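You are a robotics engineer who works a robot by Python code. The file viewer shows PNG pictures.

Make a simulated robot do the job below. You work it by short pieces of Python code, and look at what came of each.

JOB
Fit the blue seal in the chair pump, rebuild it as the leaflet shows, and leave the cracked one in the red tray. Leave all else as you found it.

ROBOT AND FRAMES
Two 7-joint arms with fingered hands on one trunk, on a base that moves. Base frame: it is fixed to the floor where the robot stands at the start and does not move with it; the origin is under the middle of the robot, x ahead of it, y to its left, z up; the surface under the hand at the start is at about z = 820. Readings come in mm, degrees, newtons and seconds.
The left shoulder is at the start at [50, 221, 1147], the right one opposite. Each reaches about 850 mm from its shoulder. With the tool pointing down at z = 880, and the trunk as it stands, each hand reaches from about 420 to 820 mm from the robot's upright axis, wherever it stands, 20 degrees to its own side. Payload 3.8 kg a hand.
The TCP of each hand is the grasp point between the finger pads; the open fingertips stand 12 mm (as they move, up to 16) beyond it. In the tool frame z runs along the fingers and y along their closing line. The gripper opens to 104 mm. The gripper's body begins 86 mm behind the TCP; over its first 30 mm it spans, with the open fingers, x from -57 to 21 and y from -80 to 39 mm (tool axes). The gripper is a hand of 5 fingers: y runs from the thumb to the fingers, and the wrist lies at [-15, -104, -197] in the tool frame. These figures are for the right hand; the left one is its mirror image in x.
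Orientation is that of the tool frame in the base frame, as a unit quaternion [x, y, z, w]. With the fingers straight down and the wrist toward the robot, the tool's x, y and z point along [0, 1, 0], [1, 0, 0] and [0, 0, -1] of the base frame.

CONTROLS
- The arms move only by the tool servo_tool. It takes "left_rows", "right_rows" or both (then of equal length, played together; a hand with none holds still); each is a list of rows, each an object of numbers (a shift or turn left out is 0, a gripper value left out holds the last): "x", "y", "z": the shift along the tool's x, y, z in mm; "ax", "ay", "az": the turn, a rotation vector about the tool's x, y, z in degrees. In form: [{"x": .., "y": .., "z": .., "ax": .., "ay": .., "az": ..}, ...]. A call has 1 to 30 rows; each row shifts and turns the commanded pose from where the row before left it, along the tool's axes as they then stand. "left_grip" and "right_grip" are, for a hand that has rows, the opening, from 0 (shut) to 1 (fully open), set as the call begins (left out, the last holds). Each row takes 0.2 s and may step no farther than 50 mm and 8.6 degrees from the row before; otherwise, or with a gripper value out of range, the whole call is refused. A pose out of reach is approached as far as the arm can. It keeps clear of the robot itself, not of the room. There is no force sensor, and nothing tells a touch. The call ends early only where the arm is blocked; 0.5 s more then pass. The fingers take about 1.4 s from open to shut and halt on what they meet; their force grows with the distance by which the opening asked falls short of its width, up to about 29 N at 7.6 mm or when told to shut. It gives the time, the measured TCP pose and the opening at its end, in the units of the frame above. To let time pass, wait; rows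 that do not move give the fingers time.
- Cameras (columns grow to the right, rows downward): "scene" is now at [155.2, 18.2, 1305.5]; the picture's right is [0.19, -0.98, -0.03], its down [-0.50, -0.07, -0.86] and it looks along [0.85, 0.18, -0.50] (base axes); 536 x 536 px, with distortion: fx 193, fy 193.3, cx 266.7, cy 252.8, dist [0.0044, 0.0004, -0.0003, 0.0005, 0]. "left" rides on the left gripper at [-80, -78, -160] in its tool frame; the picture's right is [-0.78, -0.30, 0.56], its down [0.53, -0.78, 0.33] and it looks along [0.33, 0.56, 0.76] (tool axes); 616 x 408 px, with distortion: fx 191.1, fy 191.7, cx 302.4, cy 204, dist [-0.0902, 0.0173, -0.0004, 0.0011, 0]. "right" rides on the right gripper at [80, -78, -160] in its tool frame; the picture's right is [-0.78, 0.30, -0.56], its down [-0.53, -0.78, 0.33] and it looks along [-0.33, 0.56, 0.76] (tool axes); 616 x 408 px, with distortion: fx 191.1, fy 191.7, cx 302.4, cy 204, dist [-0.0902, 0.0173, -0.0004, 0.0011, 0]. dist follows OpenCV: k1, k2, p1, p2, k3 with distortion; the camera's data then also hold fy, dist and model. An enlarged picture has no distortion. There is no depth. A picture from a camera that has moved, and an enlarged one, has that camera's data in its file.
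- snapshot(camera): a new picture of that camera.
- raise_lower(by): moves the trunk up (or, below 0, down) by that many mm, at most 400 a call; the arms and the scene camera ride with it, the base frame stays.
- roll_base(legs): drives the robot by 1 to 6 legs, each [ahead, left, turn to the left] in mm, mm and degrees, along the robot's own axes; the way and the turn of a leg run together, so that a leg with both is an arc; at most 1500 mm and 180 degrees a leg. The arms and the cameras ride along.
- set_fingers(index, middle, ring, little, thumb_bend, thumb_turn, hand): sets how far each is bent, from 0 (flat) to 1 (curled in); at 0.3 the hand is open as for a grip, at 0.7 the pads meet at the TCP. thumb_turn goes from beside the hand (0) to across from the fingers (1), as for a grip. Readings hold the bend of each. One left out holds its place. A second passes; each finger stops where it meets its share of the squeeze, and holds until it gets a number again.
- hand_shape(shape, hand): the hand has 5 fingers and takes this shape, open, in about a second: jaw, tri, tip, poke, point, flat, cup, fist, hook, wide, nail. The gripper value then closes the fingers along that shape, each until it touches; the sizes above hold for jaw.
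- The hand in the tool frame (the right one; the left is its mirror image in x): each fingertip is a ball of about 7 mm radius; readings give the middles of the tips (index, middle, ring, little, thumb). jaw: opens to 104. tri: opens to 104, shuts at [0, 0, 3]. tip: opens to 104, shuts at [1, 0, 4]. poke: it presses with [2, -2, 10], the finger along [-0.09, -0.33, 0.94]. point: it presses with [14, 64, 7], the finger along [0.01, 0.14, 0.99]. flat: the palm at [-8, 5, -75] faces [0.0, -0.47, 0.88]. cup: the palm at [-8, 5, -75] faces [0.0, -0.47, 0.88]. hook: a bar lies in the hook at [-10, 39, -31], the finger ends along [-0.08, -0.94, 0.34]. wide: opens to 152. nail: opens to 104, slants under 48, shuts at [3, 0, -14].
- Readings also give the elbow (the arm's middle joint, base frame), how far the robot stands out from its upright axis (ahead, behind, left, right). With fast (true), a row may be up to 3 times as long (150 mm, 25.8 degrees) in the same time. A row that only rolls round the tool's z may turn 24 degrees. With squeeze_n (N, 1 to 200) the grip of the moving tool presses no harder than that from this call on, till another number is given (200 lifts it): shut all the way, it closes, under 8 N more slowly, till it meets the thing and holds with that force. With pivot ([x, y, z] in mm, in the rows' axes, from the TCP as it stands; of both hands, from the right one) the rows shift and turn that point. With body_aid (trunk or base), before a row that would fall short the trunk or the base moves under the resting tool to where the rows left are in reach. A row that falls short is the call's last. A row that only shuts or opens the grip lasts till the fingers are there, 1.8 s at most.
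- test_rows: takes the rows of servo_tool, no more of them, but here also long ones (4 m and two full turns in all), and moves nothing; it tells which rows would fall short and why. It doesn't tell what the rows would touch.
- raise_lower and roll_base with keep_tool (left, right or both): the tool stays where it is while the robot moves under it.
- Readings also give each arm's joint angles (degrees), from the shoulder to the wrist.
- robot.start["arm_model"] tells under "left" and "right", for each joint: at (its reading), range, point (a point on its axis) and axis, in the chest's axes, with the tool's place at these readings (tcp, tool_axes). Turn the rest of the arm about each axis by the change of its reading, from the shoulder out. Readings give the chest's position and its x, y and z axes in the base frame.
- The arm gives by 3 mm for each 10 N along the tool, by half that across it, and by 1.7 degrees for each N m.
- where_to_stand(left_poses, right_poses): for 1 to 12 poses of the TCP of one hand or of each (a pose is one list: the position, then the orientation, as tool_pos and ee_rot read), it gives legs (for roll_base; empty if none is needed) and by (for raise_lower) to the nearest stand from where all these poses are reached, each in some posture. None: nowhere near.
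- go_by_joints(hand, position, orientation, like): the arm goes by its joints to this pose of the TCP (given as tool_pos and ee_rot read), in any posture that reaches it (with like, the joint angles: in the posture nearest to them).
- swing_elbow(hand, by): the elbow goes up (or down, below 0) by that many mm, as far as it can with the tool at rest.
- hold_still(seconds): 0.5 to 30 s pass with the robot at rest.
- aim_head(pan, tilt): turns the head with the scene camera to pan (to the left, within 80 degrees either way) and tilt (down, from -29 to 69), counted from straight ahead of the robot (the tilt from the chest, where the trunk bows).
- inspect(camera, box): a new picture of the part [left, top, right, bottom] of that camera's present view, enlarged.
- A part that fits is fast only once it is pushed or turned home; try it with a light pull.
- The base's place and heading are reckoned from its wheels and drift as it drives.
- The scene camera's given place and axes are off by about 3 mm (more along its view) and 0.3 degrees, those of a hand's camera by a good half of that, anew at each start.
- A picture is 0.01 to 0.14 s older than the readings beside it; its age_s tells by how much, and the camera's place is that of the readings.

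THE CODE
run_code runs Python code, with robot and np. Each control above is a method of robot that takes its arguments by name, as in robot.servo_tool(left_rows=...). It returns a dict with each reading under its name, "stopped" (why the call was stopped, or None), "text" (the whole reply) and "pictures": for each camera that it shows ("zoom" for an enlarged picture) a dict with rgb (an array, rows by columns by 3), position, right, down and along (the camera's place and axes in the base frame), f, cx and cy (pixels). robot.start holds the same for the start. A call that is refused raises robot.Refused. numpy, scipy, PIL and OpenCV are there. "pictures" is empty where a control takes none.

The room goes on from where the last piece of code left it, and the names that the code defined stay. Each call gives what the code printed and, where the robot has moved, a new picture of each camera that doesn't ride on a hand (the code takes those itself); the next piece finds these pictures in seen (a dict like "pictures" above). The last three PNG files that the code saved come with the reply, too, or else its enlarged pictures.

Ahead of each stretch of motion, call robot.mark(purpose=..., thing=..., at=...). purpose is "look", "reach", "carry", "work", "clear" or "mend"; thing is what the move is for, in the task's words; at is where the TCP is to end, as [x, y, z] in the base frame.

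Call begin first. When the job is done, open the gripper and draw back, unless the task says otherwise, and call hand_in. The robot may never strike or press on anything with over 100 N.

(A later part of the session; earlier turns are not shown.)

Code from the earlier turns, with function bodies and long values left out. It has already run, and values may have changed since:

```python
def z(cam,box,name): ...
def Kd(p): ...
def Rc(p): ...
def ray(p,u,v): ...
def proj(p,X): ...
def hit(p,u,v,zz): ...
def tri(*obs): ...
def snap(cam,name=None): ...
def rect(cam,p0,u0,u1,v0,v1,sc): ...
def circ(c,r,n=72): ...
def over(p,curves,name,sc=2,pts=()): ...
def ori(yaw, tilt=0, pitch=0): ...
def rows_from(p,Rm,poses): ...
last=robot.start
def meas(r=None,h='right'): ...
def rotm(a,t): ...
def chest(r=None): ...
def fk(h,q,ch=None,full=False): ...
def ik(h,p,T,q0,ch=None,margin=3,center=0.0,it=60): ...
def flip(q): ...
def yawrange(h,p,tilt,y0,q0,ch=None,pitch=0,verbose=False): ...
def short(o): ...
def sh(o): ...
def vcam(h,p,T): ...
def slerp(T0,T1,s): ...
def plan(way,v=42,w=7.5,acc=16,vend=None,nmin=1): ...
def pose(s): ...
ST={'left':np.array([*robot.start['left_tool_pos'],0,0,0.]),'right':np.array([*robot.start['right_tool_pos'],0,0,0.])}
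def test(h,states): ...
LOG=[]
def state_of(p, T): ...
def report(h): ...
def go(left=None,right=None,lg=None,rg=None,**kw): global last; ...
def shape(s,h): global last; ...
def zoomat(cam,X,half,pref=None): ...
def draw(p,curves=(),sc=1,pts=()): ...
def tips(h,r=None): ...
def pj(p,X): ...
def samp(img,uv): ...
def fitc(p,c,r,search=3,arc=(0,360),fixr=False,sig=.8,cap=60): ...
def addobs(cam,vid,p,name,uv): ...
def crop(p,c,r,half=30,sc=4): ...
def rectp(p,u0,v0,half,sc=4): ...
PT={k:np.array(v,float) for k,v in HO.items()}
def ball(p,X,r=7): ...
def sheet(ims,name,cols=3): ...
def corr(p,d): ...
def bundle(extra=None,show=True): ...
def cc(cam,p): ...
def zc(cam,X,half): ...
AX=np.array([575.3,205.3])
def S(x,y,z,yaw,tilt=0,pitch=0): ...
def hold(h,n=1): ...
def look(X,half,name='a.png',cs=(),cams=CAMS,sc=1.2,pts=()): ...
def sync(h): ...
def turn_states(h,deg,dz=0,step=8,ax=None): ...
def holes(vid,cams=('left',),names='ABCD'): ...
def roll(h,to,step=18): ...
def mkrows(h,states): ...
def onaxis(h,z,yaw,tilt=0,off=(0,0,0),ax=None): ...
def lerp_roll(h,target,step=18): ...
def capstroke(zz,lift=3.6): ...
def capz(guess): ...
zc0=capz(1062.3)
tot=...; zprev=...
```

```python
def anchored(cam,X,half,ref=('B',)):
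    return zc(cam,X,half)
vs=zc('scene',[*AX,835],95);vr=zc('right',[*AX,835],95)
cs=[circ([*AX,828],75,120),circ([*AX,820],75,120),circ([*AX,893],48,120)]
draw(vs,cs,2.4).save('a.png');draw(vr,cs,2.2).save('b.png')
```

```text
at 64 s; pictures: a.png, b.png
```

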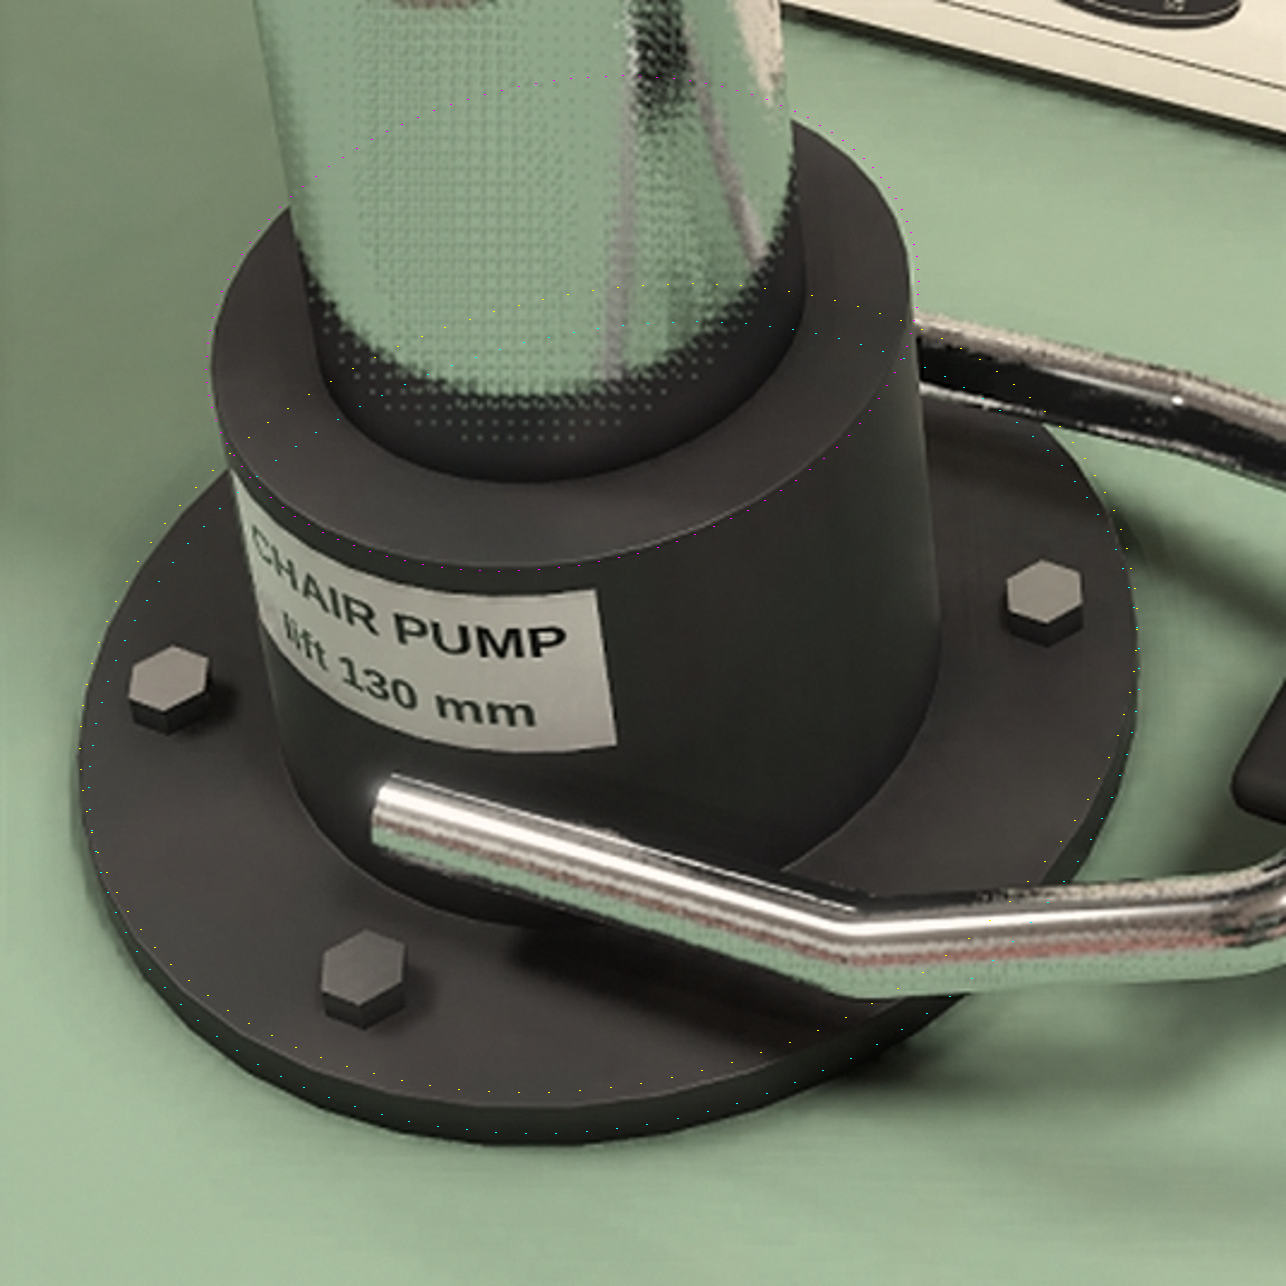

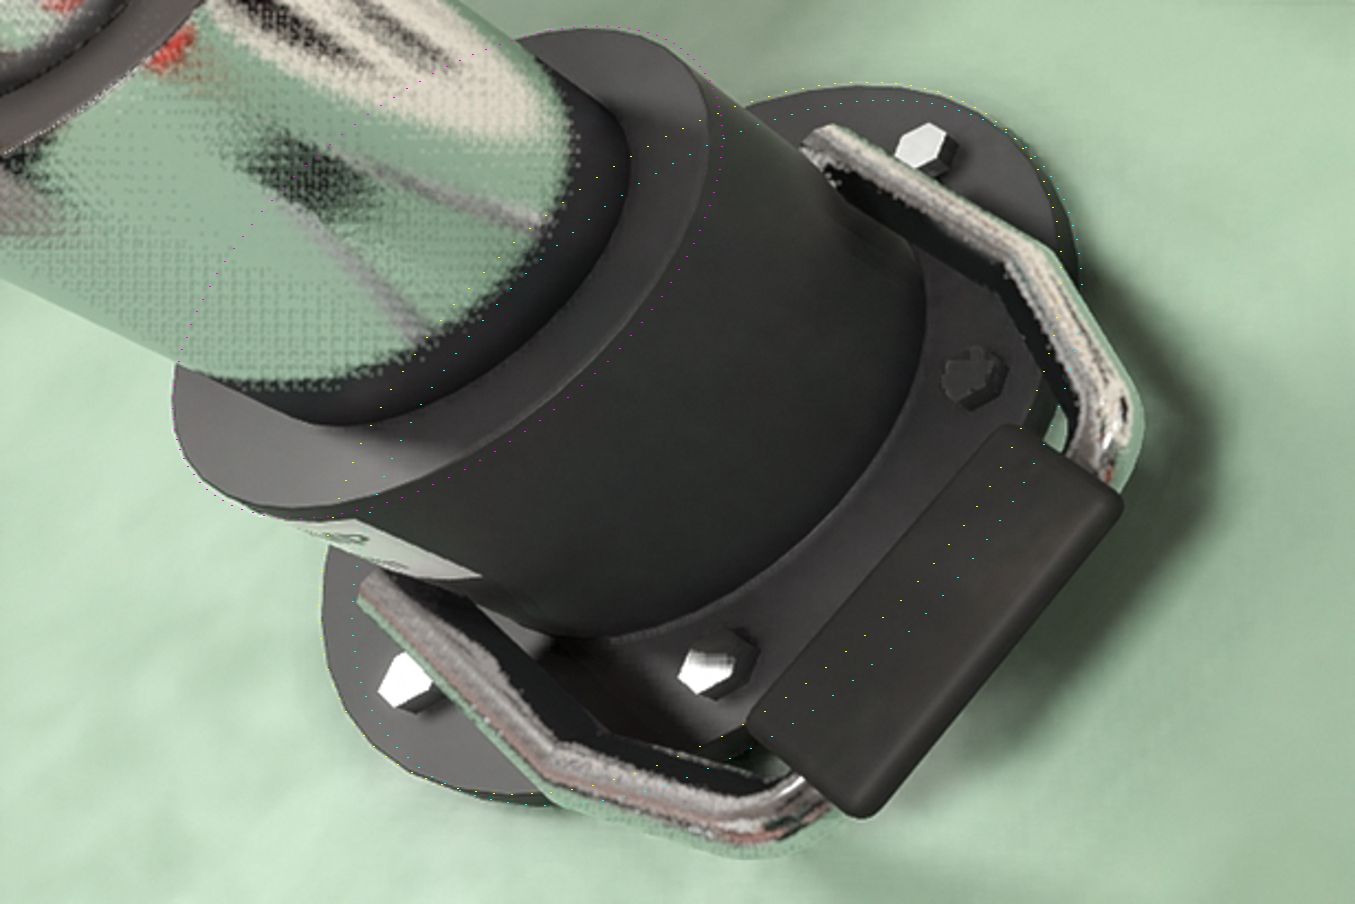

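```python
TZ=817.3
ea=np.array([0.223,0.975]);ed=np.array([0.975,-0.223])
def slot(a,dv): return AX+a*ea+dv*ed
SL={'cap':slot(255,5),'plate':slot(250,-140)}
print(SL)
def syncp(h):
    p,T=meas(last,h); ST[h][:3]=p
syncp('left')
c=SL['cap']
sl=plan([ST['left'],S(*ST['left'][:2],1095,108),S(610,380,1075,55),S(*c,900,15),S(*c,843,15)],acc=14,vend=9)
print(len(sl),test('left',sl))
robot.mark(purpose='carry',thing='red cap',at=[*c,837])
go(left=sl)
V=look([*c,835],50,cs=[circ([*c,last['left_tool_pos'][2]+4.5],21)],sc=1,cams=['scene','left'])
V2=look([*AX,1040],45,'b.png',cs=[circ([*AX,1055],5)],sc=1,cams=['scene','right'])
```

```text
{'cap': array([637. , 452.8]), 'plate': array([494.5, 480.3])}
18 every row is in reach
left t 67.7 pos [634.7 454.4 841.6] err [-2.3  1.6 -1.4] rot err [ 0.1 -0.1  0.3] w 36.8 q [ 105.   59. -120.   71.   77.  -36.   40.] stopped None
at 68 s; pictures: scene, a.png, b.png
```

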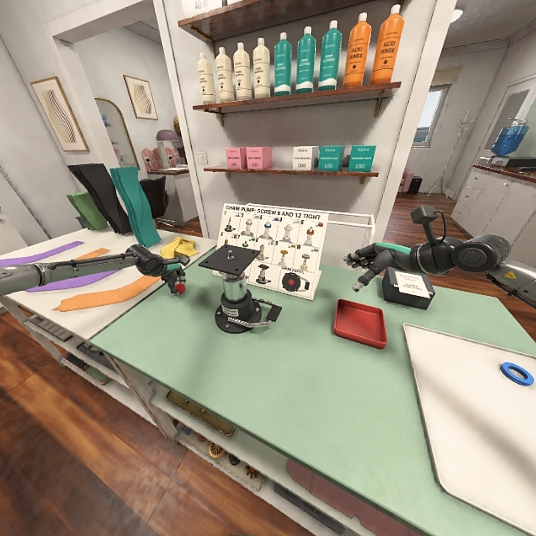

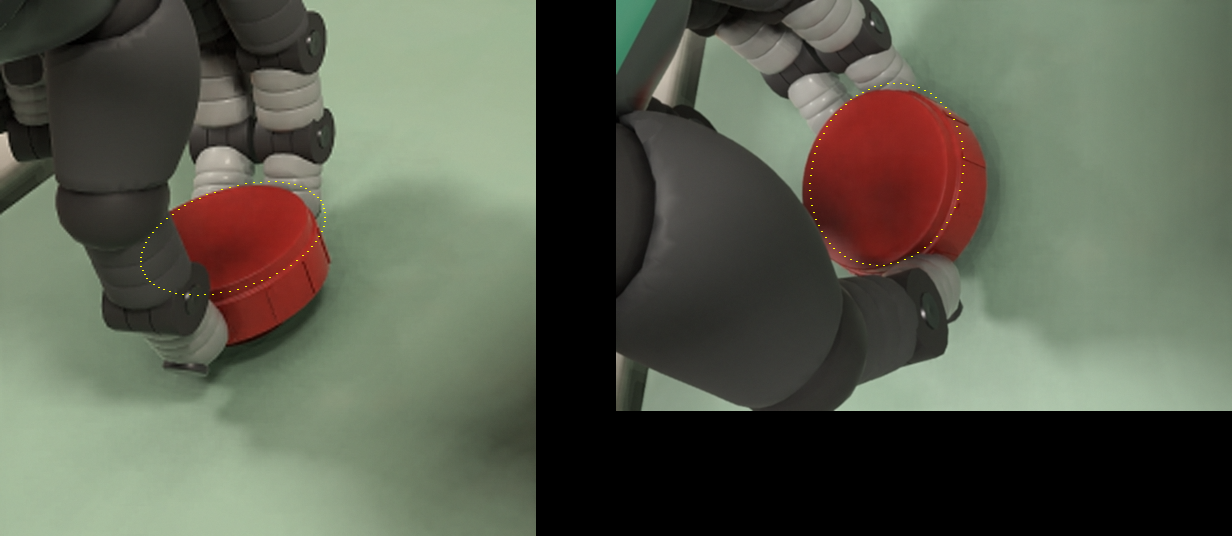

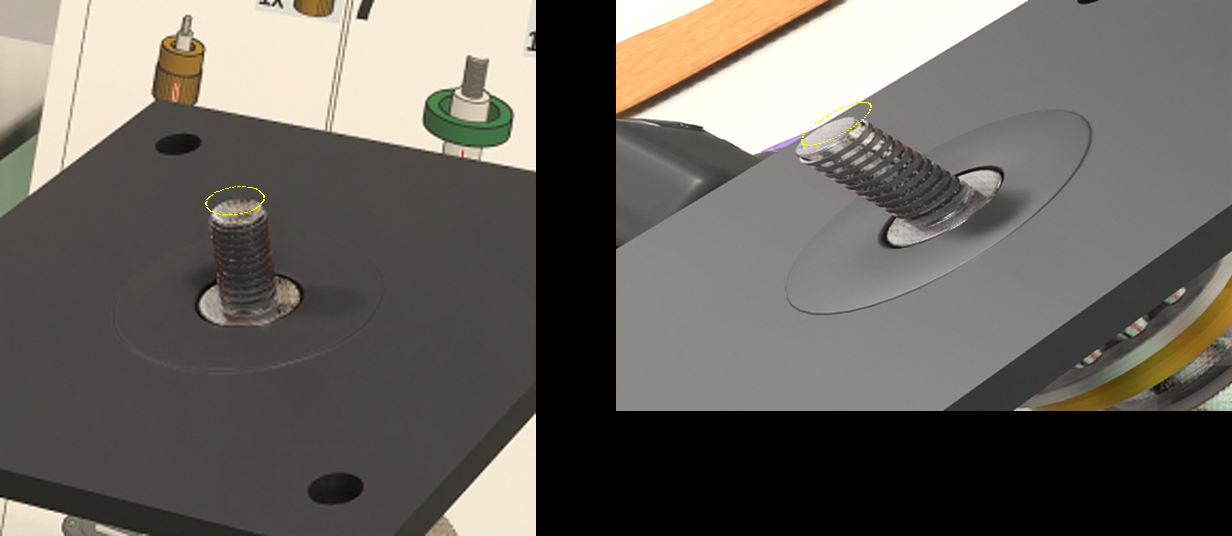

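```python
def rel(h,dx=0,dy=0,dz=0,n=None,dyaw=0,step=6):
    d=np.array([dx,dy,dz,dyaw,0,0.]);n=n or max(1,int(np.ceil(np.linalg.norm(d[:3])/step)))
    return [ST[h]+d*(i+1)/n for i in range(n)]
go(left=rel('left',dz=-6,n=2))
print(last['left_fingertips'])
p,T=meas(last,'left')
V=look([*c,835],40,cs=[circ(p+[0,0,4.5],21),circ([*p[:2],TZ],14)],sc=1,cams=['scene','left'])
```

```text
left t 68.3 pos [635.3 454.  837.9] err [-1.7  1.2  0.9] rot err [ 0.2 -0.3  0.4] w 36.8 q [ 104.   59. -120.   71.   77.  -36.   40.] stopped None
[[-7.6, 25.7, 4.2], [9.4, 27.1, 4.0], [25.3, -4.7, -65.1], [37.0, -6.0, -70.2], [-0.1, -23.6, 2.7]]
at 68 s; pictures: scene, a.png
```

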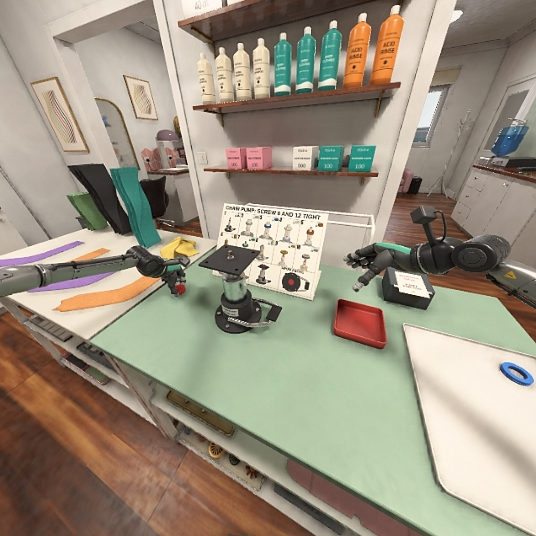

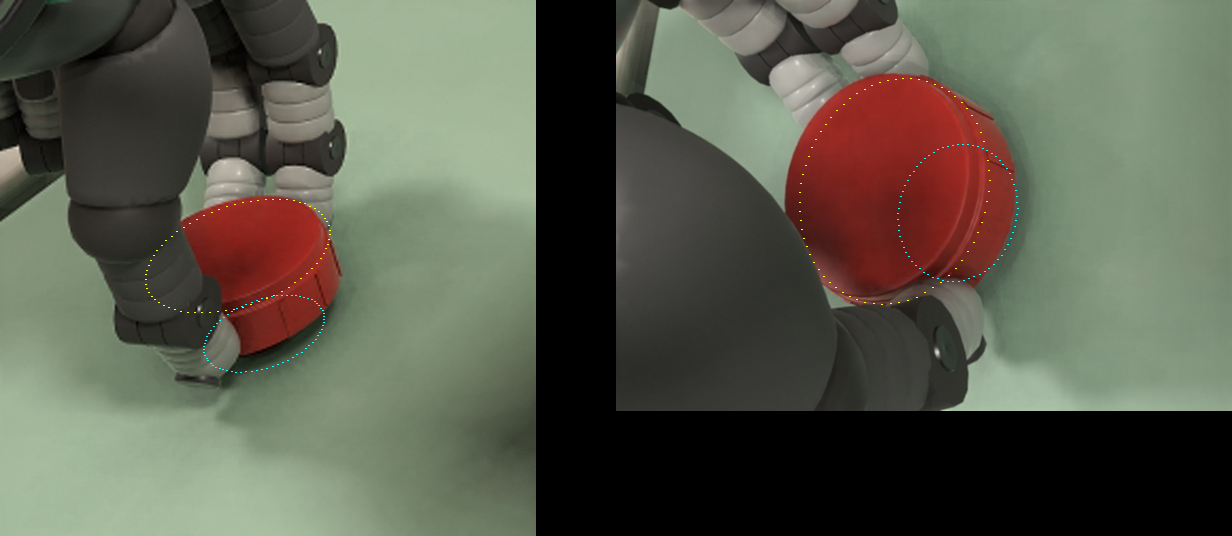

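```python
PL={'cap':dict(p=meas(last,'left')[0],yaw=15)}
robot.mark(purpose='clear',thing='red cap',at=[*c,900])
go(left=hold('left'),lg=0.62)
robot.mark(purpose='reach',thing='seat plate',at=[*AX,1032])
sl=plan([ST['left'],S(*c,910,15),S(605,370,1085,0),S(*AX,1085,-12.9)],acc=16)
go(left=sl,lg=1.0)
shape('wide','left')
V=look([*AX,1045],100,sc=1.0,pts=[PT[k] for k in 'ABCD'])
V2=look([*c,835],40,'b.png',cams=['scene'],sc=1)
print(fitc(V2['scene'],[*PL['cap']['p'][:2],842],21,search=4,fixr=True))
```

```text
left t 70.6 pos [634.3 453.6 835.9] err [-2.7  0.8 -1.1] rot err [ 0.2 -0.1  0.3] w 63.5 q [ 104.   59. -120.   71.   77.  -36.   40.] stopped None
left t 73.7 pos [ 574.3  206.3 1083.1] err [-1.   1.  -1.9] rot err [-0.1 -0.2  0.2] w 97.2 q [ 130.   55. -108.  100.   89.  -64.   34.] stopped None
wide [[-5.0, 82.2, -12.7], [10.4, 82.2, -12.2], [28.7, 75.7, -12.5], [46.6, 71.0, -30.2], [0.0, -83.3, -14.7]] [0.15, 0.16, 0.19, 0.11, 0.01, 1.0] 150.7
(array([636.2, 457.9, 842. ]), 21, np.float64(7.079412391537556))
at 75 s; pictures: scene, a.png, b.png
```

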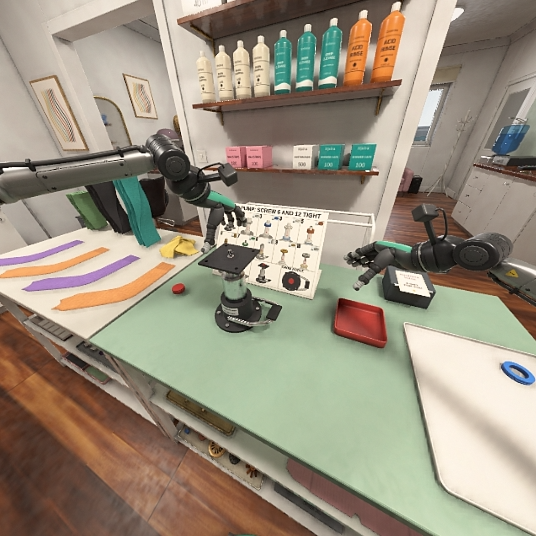

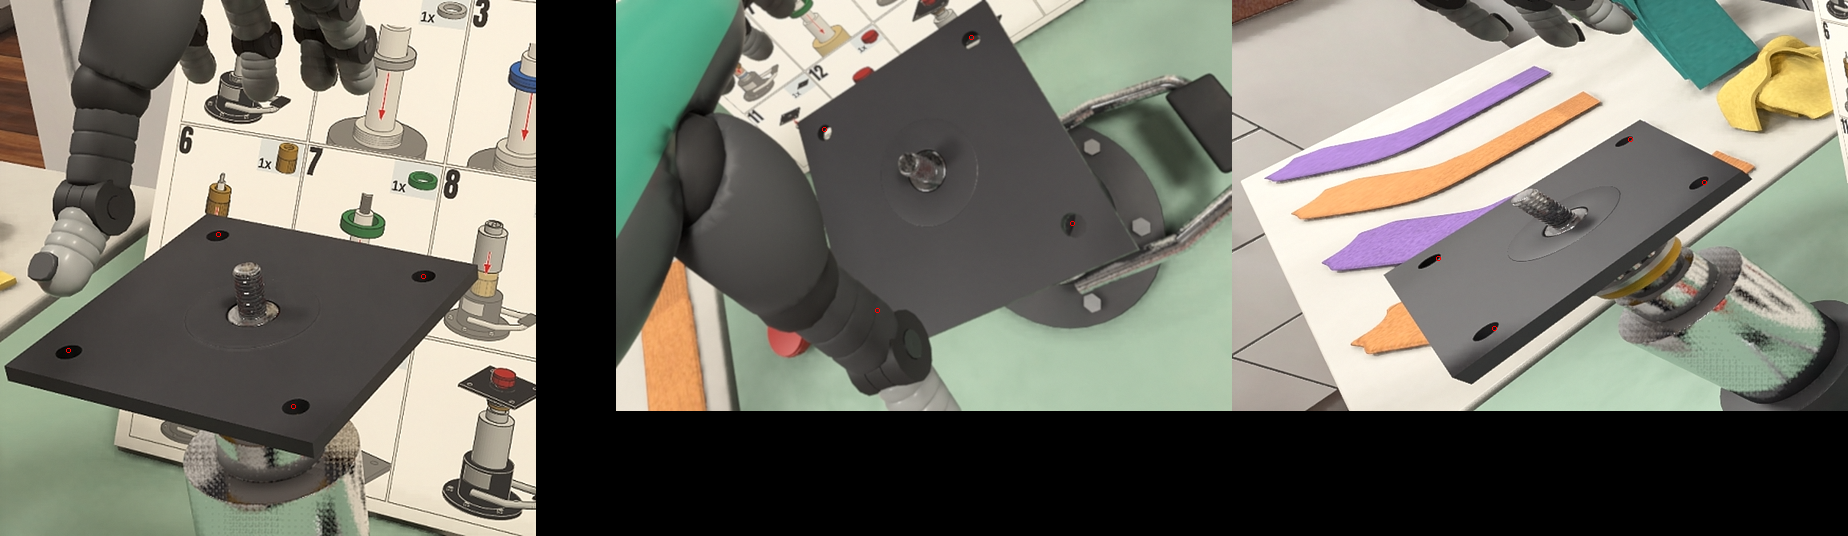

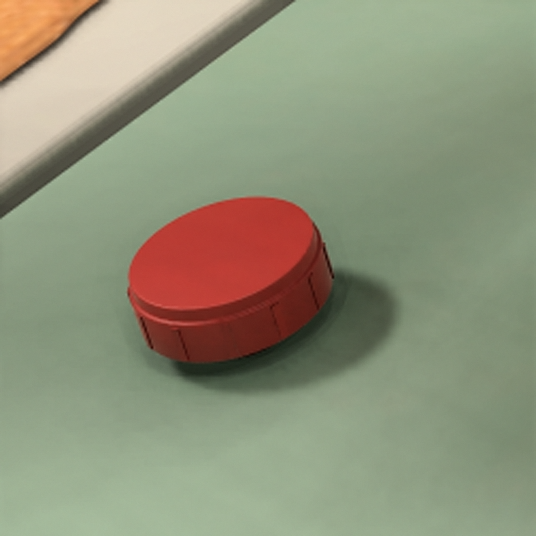

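```python
PL['cap']['c']=np.array([636.2,457.0])
def moveto(h,target,**kw):
    """target as the measured pose should read; takes out the present error"""
    syncp(h); return plan([ST[h],target],**kw)
tg=onaxis('left',1027.5,-12.9,0,(3,0,0))
go(left=moveto('left',tg,acc=12,vend=8),lg=0.9)
print(last['left_fingertips'])
V=look([*AX,1035],85,sc=1.0,pts=tips('left'))
```

```text
left t 76.0 pos [ 573.3  202.7 1027.7] err [-1.3  0.3  0.2] rot err [-0.  -0.2  0.3] w 136.5 q [ 126.   56. -111.  104.   83.  -58.   38.] stopped None
[[-5.7, 74.7, -7.2], [11.3, 74.5, -6.4], [27.6, 75.6, -10.8], [43.8, 71.9, -29.6], [0.5, -74.8, -7.1]]
at 76 s; pictures: scene, a.png
```

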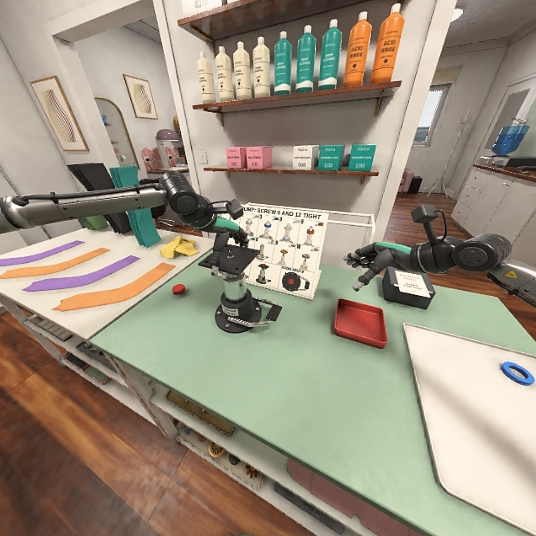

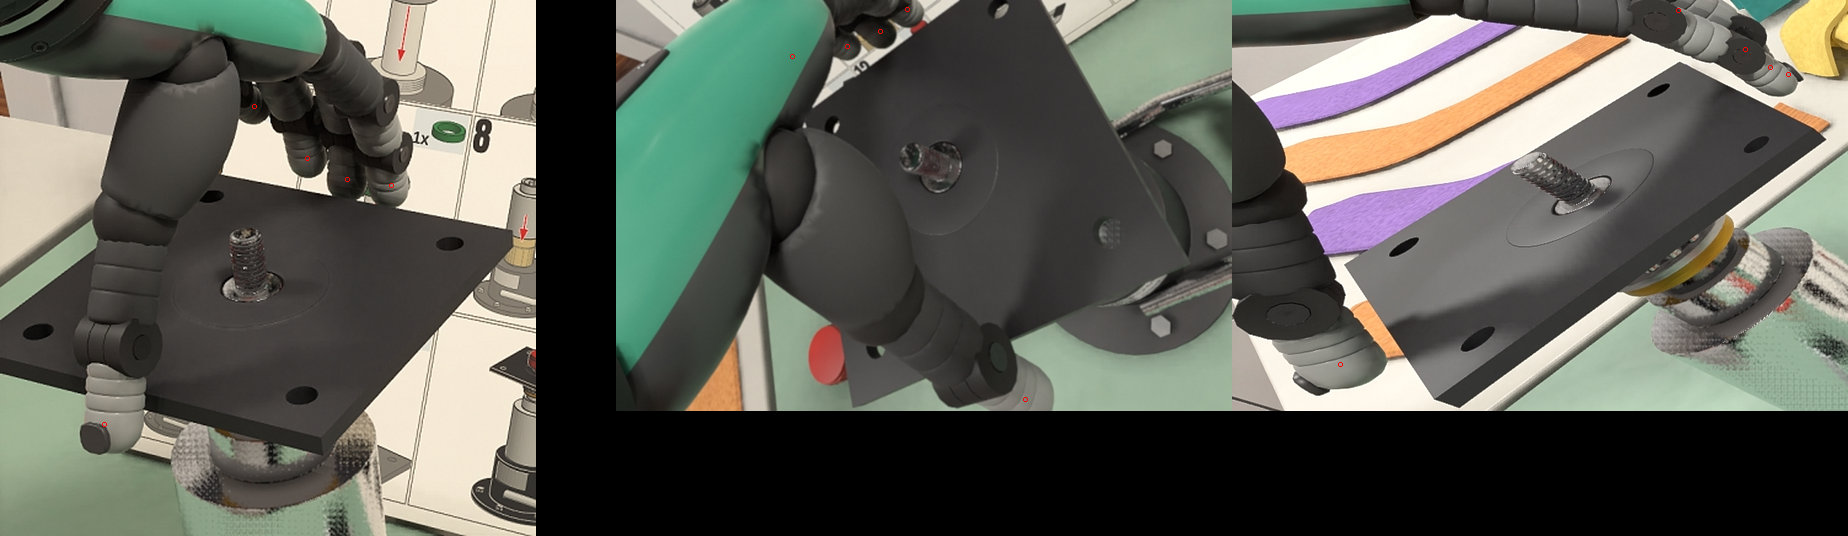

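```python
go(left=rel('left',dx=0.8,dz=-1.5,n=1),lg=0.9)
go(left=hold('left'),lg=0,squeeze_n=20)
print(last['left_fingertips'])
V=look([*AX,1035],85,sc=1.0,pts=tips('left'))
```

```text
left t 76.7 pos [ 574.6  201.7 1027.2] err [-0.8 -0.7  1.2] rot err [-0.1 -0.2  0.2] w 136.4 q [ 126.   56. -111.  103.   83.  -58.   38.] stopped None
left t 78.0 pos [ 574.5  202.6 1028.1] err [-0.9  0.2  2.1] rot err [-0.2 -0.1  0.2] w 115.8 q [ 126.   56. -111.  103.   83.  -58.   38.] stopped None
[[-5.5, 65.6, -0.8], [11.5, 63.6, 1.3], [27.9, 64.4, -2.8], [41.8, 53.9, -16.7], [-0.6, -66.7, -1.7]]
at 78 s; pictures: scene, a.png
```

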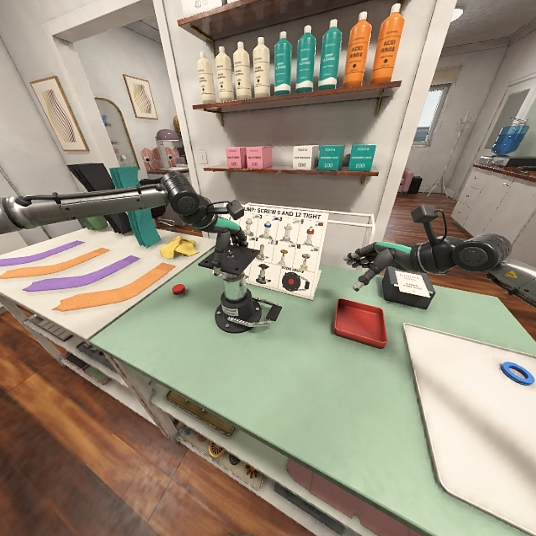

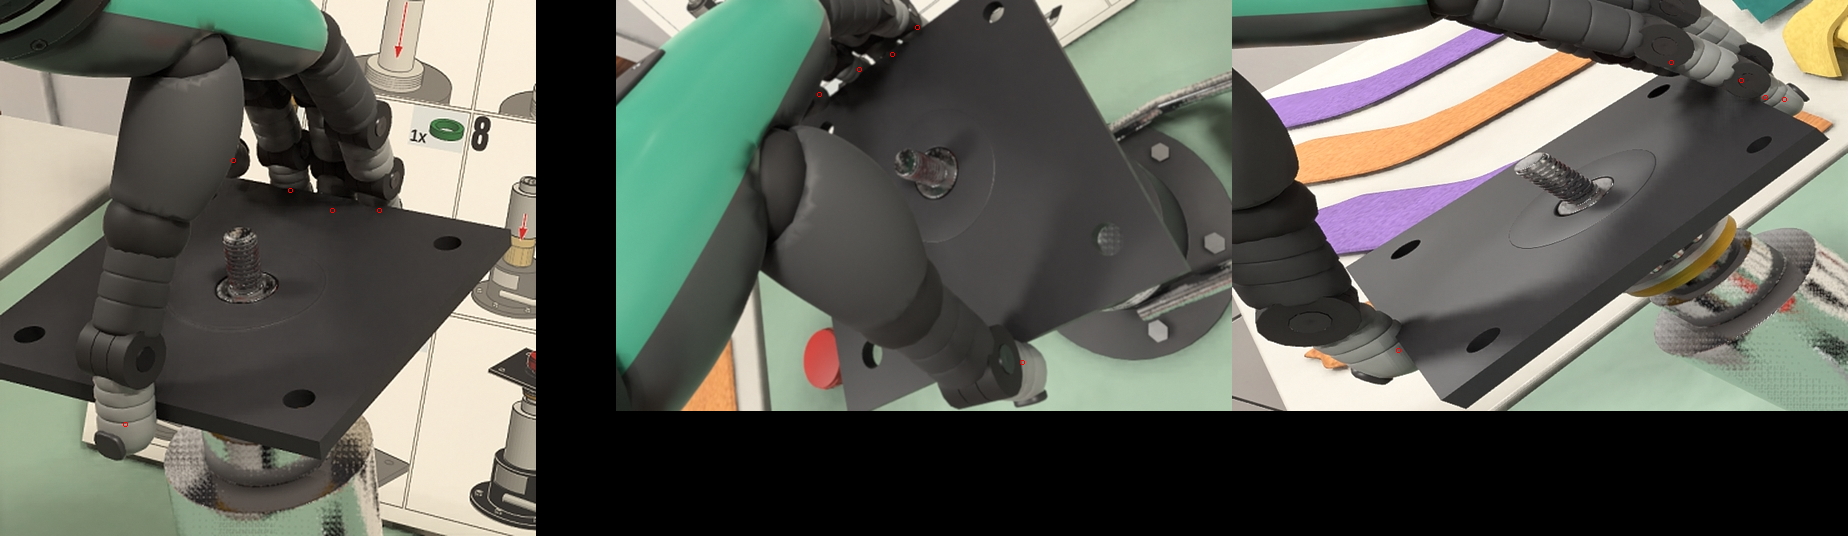

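```python
robot.mark(purpose='carry',thing='seat plate',at=[*SL['plate'],835])
PL['plate']=dict(grasp=meas(last,'left')[0])
go(left=plan([ST['left'],ST['left']+[0,0,52,0,0,0]],v=12,acc=5))
print(last['left_fingertips'])
V=look([*AX,1050],85,sc=1.0)
V2=look([*AX,1020],40,'b.png',cams=['scene','right'],sc=1.3,cs=[circ([*AX,1015],22),circ([*AX,1003],22),circ([*AX,998],22),circ([*AX,1035],9)])
```

```text
left t 79.9 pos [ 575.4  201.5 1079.8] err [-0.  -0.9  1.8] rot err [-0.2 -0.1  0.2] w 58.5 q [ 129.   55. -107.  100.   88.  -64.   35.] stopped None
[[-6.8, 37.3, 4.1], [10.7, 36.5, 3.6], [28.5, 47.2, -0.5], [41.4, 36.7, -11.6], [-0.5, -35.1, 3.4]]
at 81 s; pictures: scene, a.png, b.png
```

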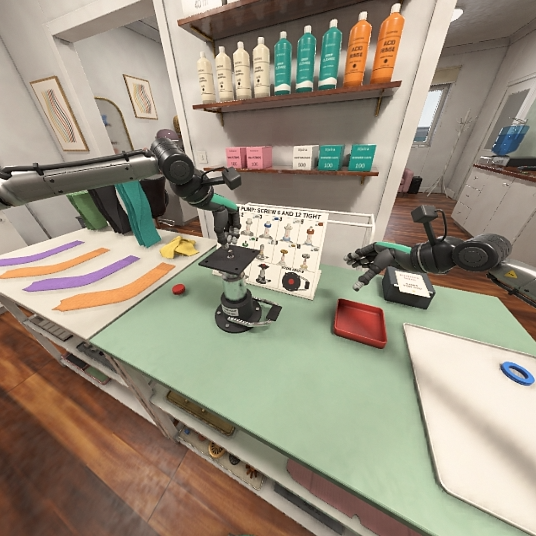

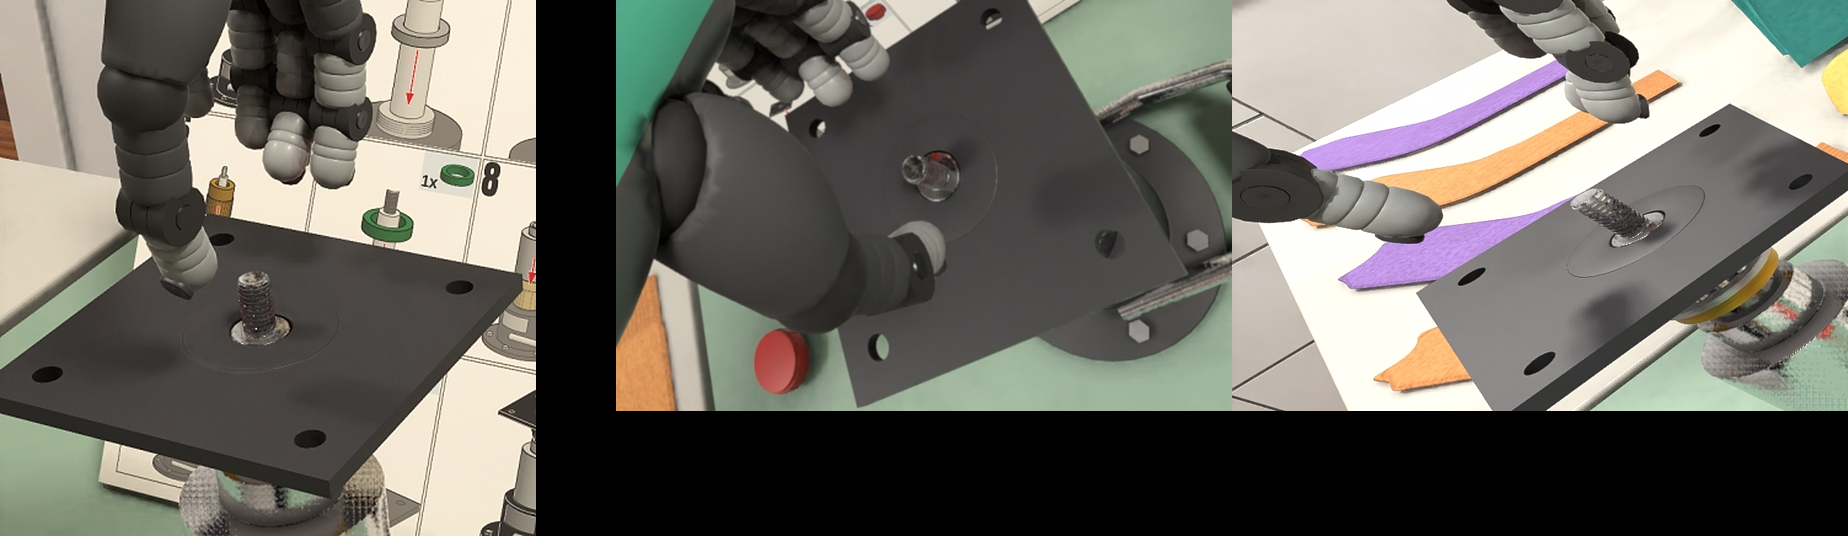

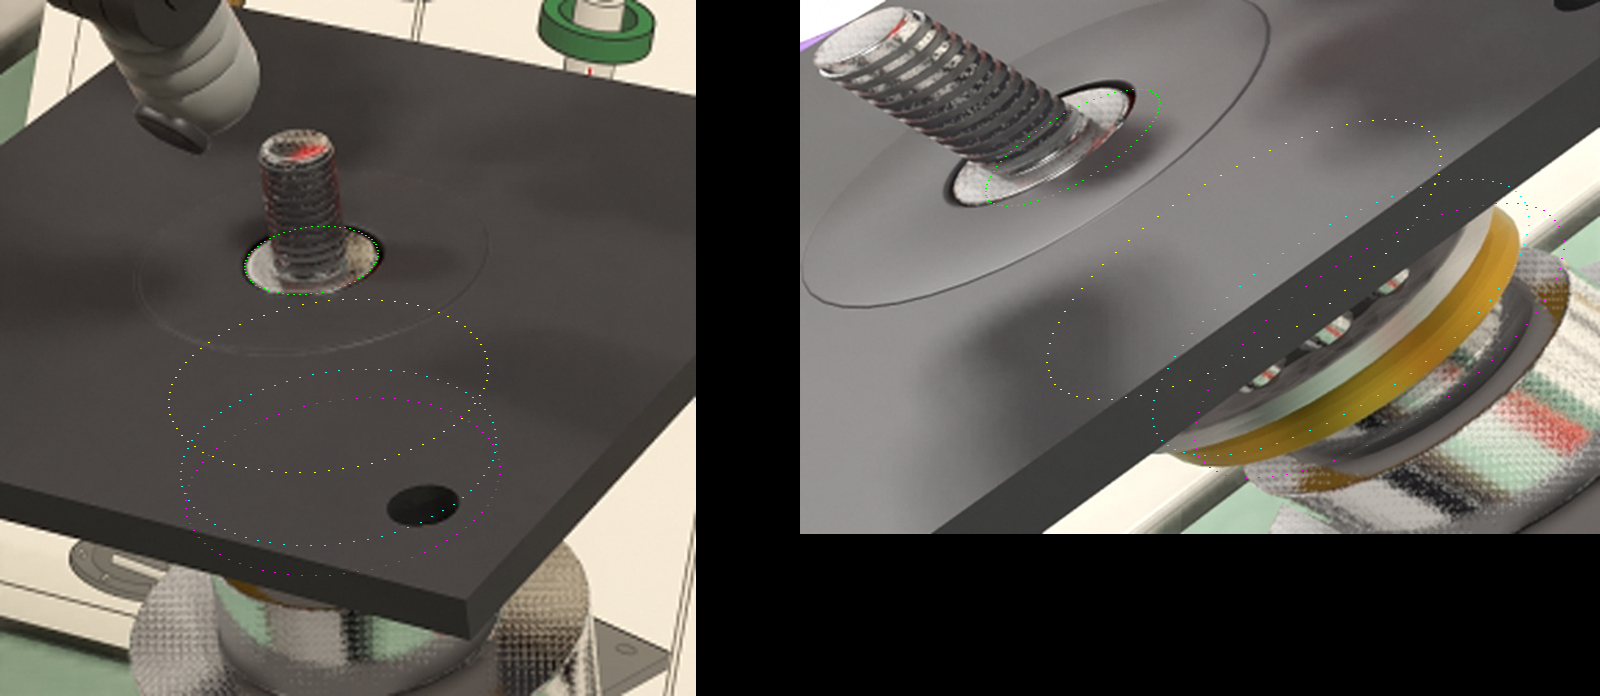

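```python
robot.mark(purpose='mend',thing='seat plate',at=[*AX,1027])
syncp('left')
tg=onaxis('left',1026.5,-12.9,0,(1.5,0,0))
go(left=hold('left'),lg=0.92,squeeze_n=200)
print(last['left_fingertips'])
if last['left_gripper_width']<132: go(left=hold('left',2),lg=0.92)
go(left=plan([ST['left'],tg],acc=12,vend=8))
print(last['left_fingertips'])
go(left=hold('left'),lg=0)
print(last['left_fingertips'],last['left_bend'])
V=look([*AX,1035],85,sc=1.0,pts=tips('left'))
tl=tips('left')
V2=[zc('right',tl[0]+[0,0,10],30),zc('right',tl[4]+[0,0,10],30)]
sheet([draw(p,[X+np.outer(np.linspace(0,40,20),[0,0,1]) for X in tl[[0,4]]],1.3) for p in V2],'b.png')
```

```text
left t 83.4 pos [ 575.5  201.3 1079.6] err [ 0.1 -0.2 -0.2] rot err [-0.1 -0.2  0.2] w 140.0 q [ 129.   55. -107.  100.   88.  -64.   35.] stopped None
[[-5.4, 76.3, -8.7], [10.8, 76.7, -7.9], [27.8, 77.2, -11.9], [44.5, 71.8, -31.3], [0.3, -78.4, -9.1]]
left t 84.9 pos [ 573.6  204.7 1024.4] err [-1.4  0.9 -2.1] rot err [-0.1 -0.2  0.2] w 139.9 q [ 126.   57. -112.  104.   83.  -58.   38.] stopped None
[[-5.4, 76.3, -8.7], [10.8, 76.7, -7.9], [27.8, 77.2, -11.9], [44.5, 71.8, -31.3], [0.3, -78.4, -9.1]]
left t 86.8 pos [ 573.2  206.2 1025.5] err [-1.8  2.4 -1. ] rot err [-0.2 -0.1  0.2] w 116.8 q [ 126.   57. -112.  103.   84.  -58.   38.] stopped None
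[[-5.5, 66.6, -3.0], [10.3, 65.8, 0.8], [27.2, 66.2, -4.6], [42.8, 56.6, -19.3], [-0.4, -63.1, -1.0]] [0.26, 0.27, 0.26, 0.3, 0.38, 0.97]
at 87 s; pictures: scene, a.png, b.png
```

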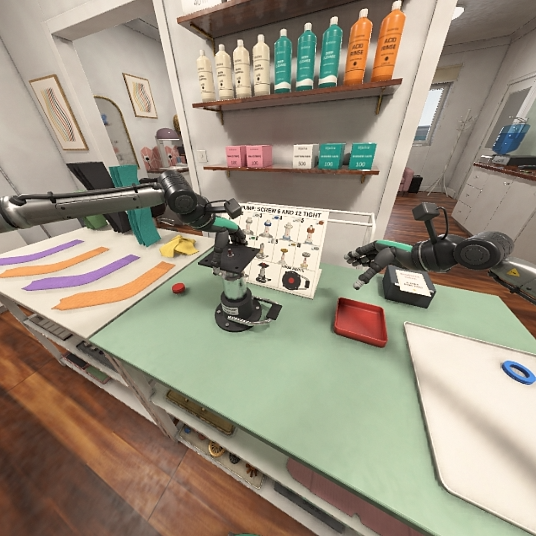

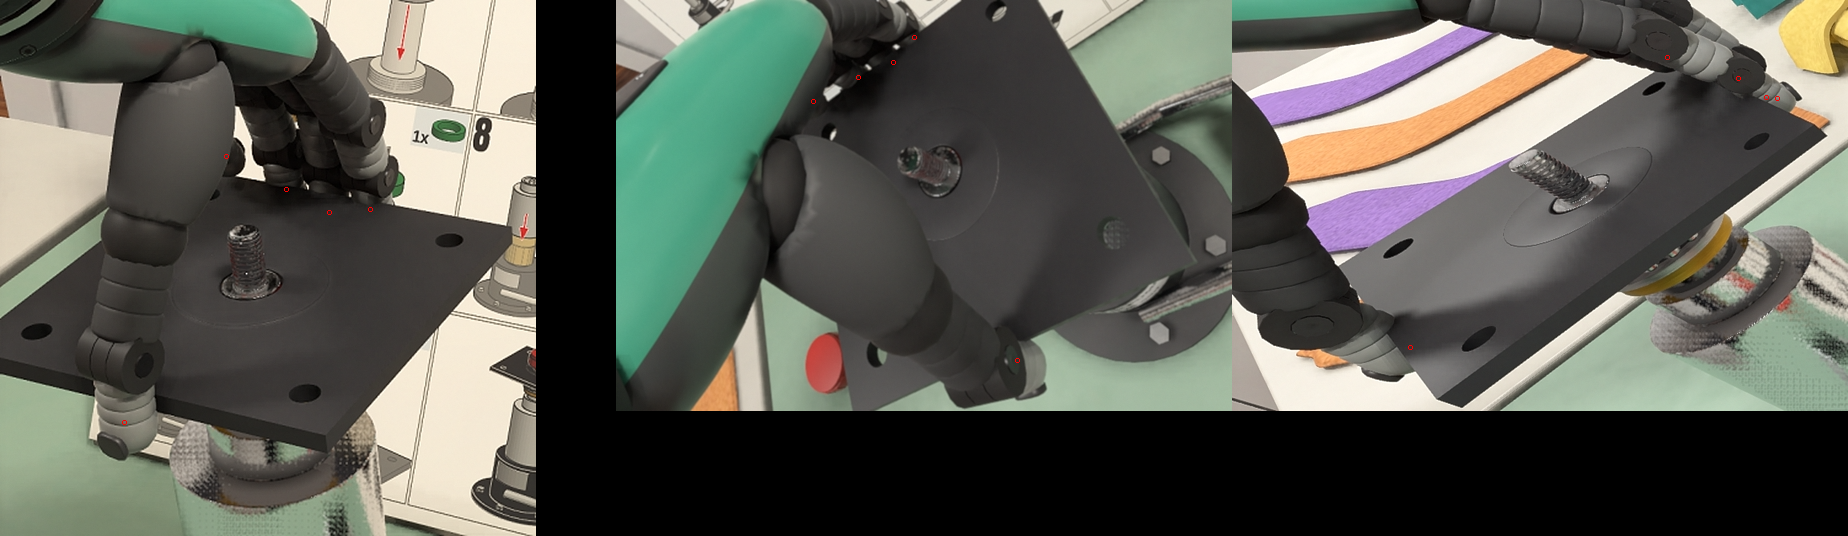

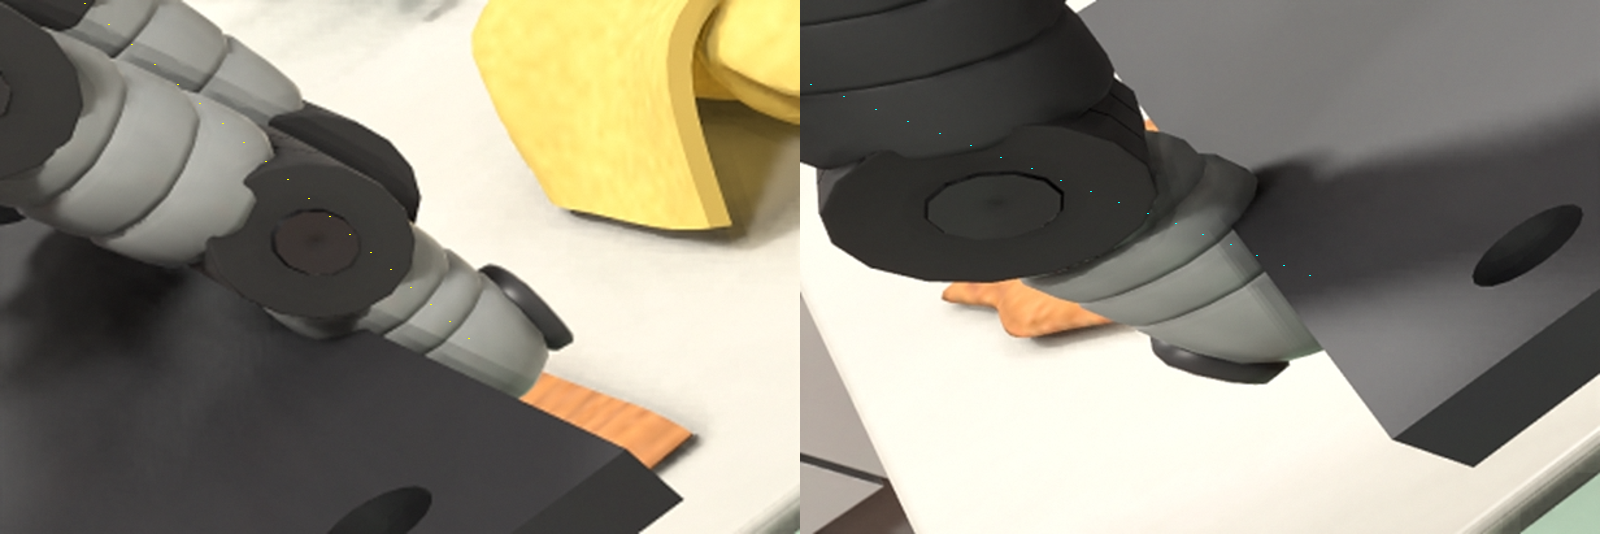

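```python
go(left=rel('left',dy=1,dz=8,n=3))
print(last['left_fingertips'],last['left_bend'])
V=look([*AX,1035],85,sc=1.0,pts=[PT[k] for k in 'ABCD'])
V2=look([*AX,1030],40,'b.png',cams=['scene','right'],sc=1.3)
```

```text
left t 87.9 pos [ 573.5  205.7 1031.2] err [-1.5  0.9 -3.3] rot err [-0.2  0.1  0.4] w 114.2 q [ 127.   57. -111.  103.   84.  -59.   37.] stopped None
[[-5.5, 66.6, -3.0], [10.3, 65.8, 0.8], [27.1, 65.6, -3.7], [43.9, 58.4, -19.6], [-2.3, -63.3, -0.9]] [0.26, 0.27, 0.26, 0.29, 0.38, 0.97]
at 88 s; pictures: scene, a.png, b.png
```

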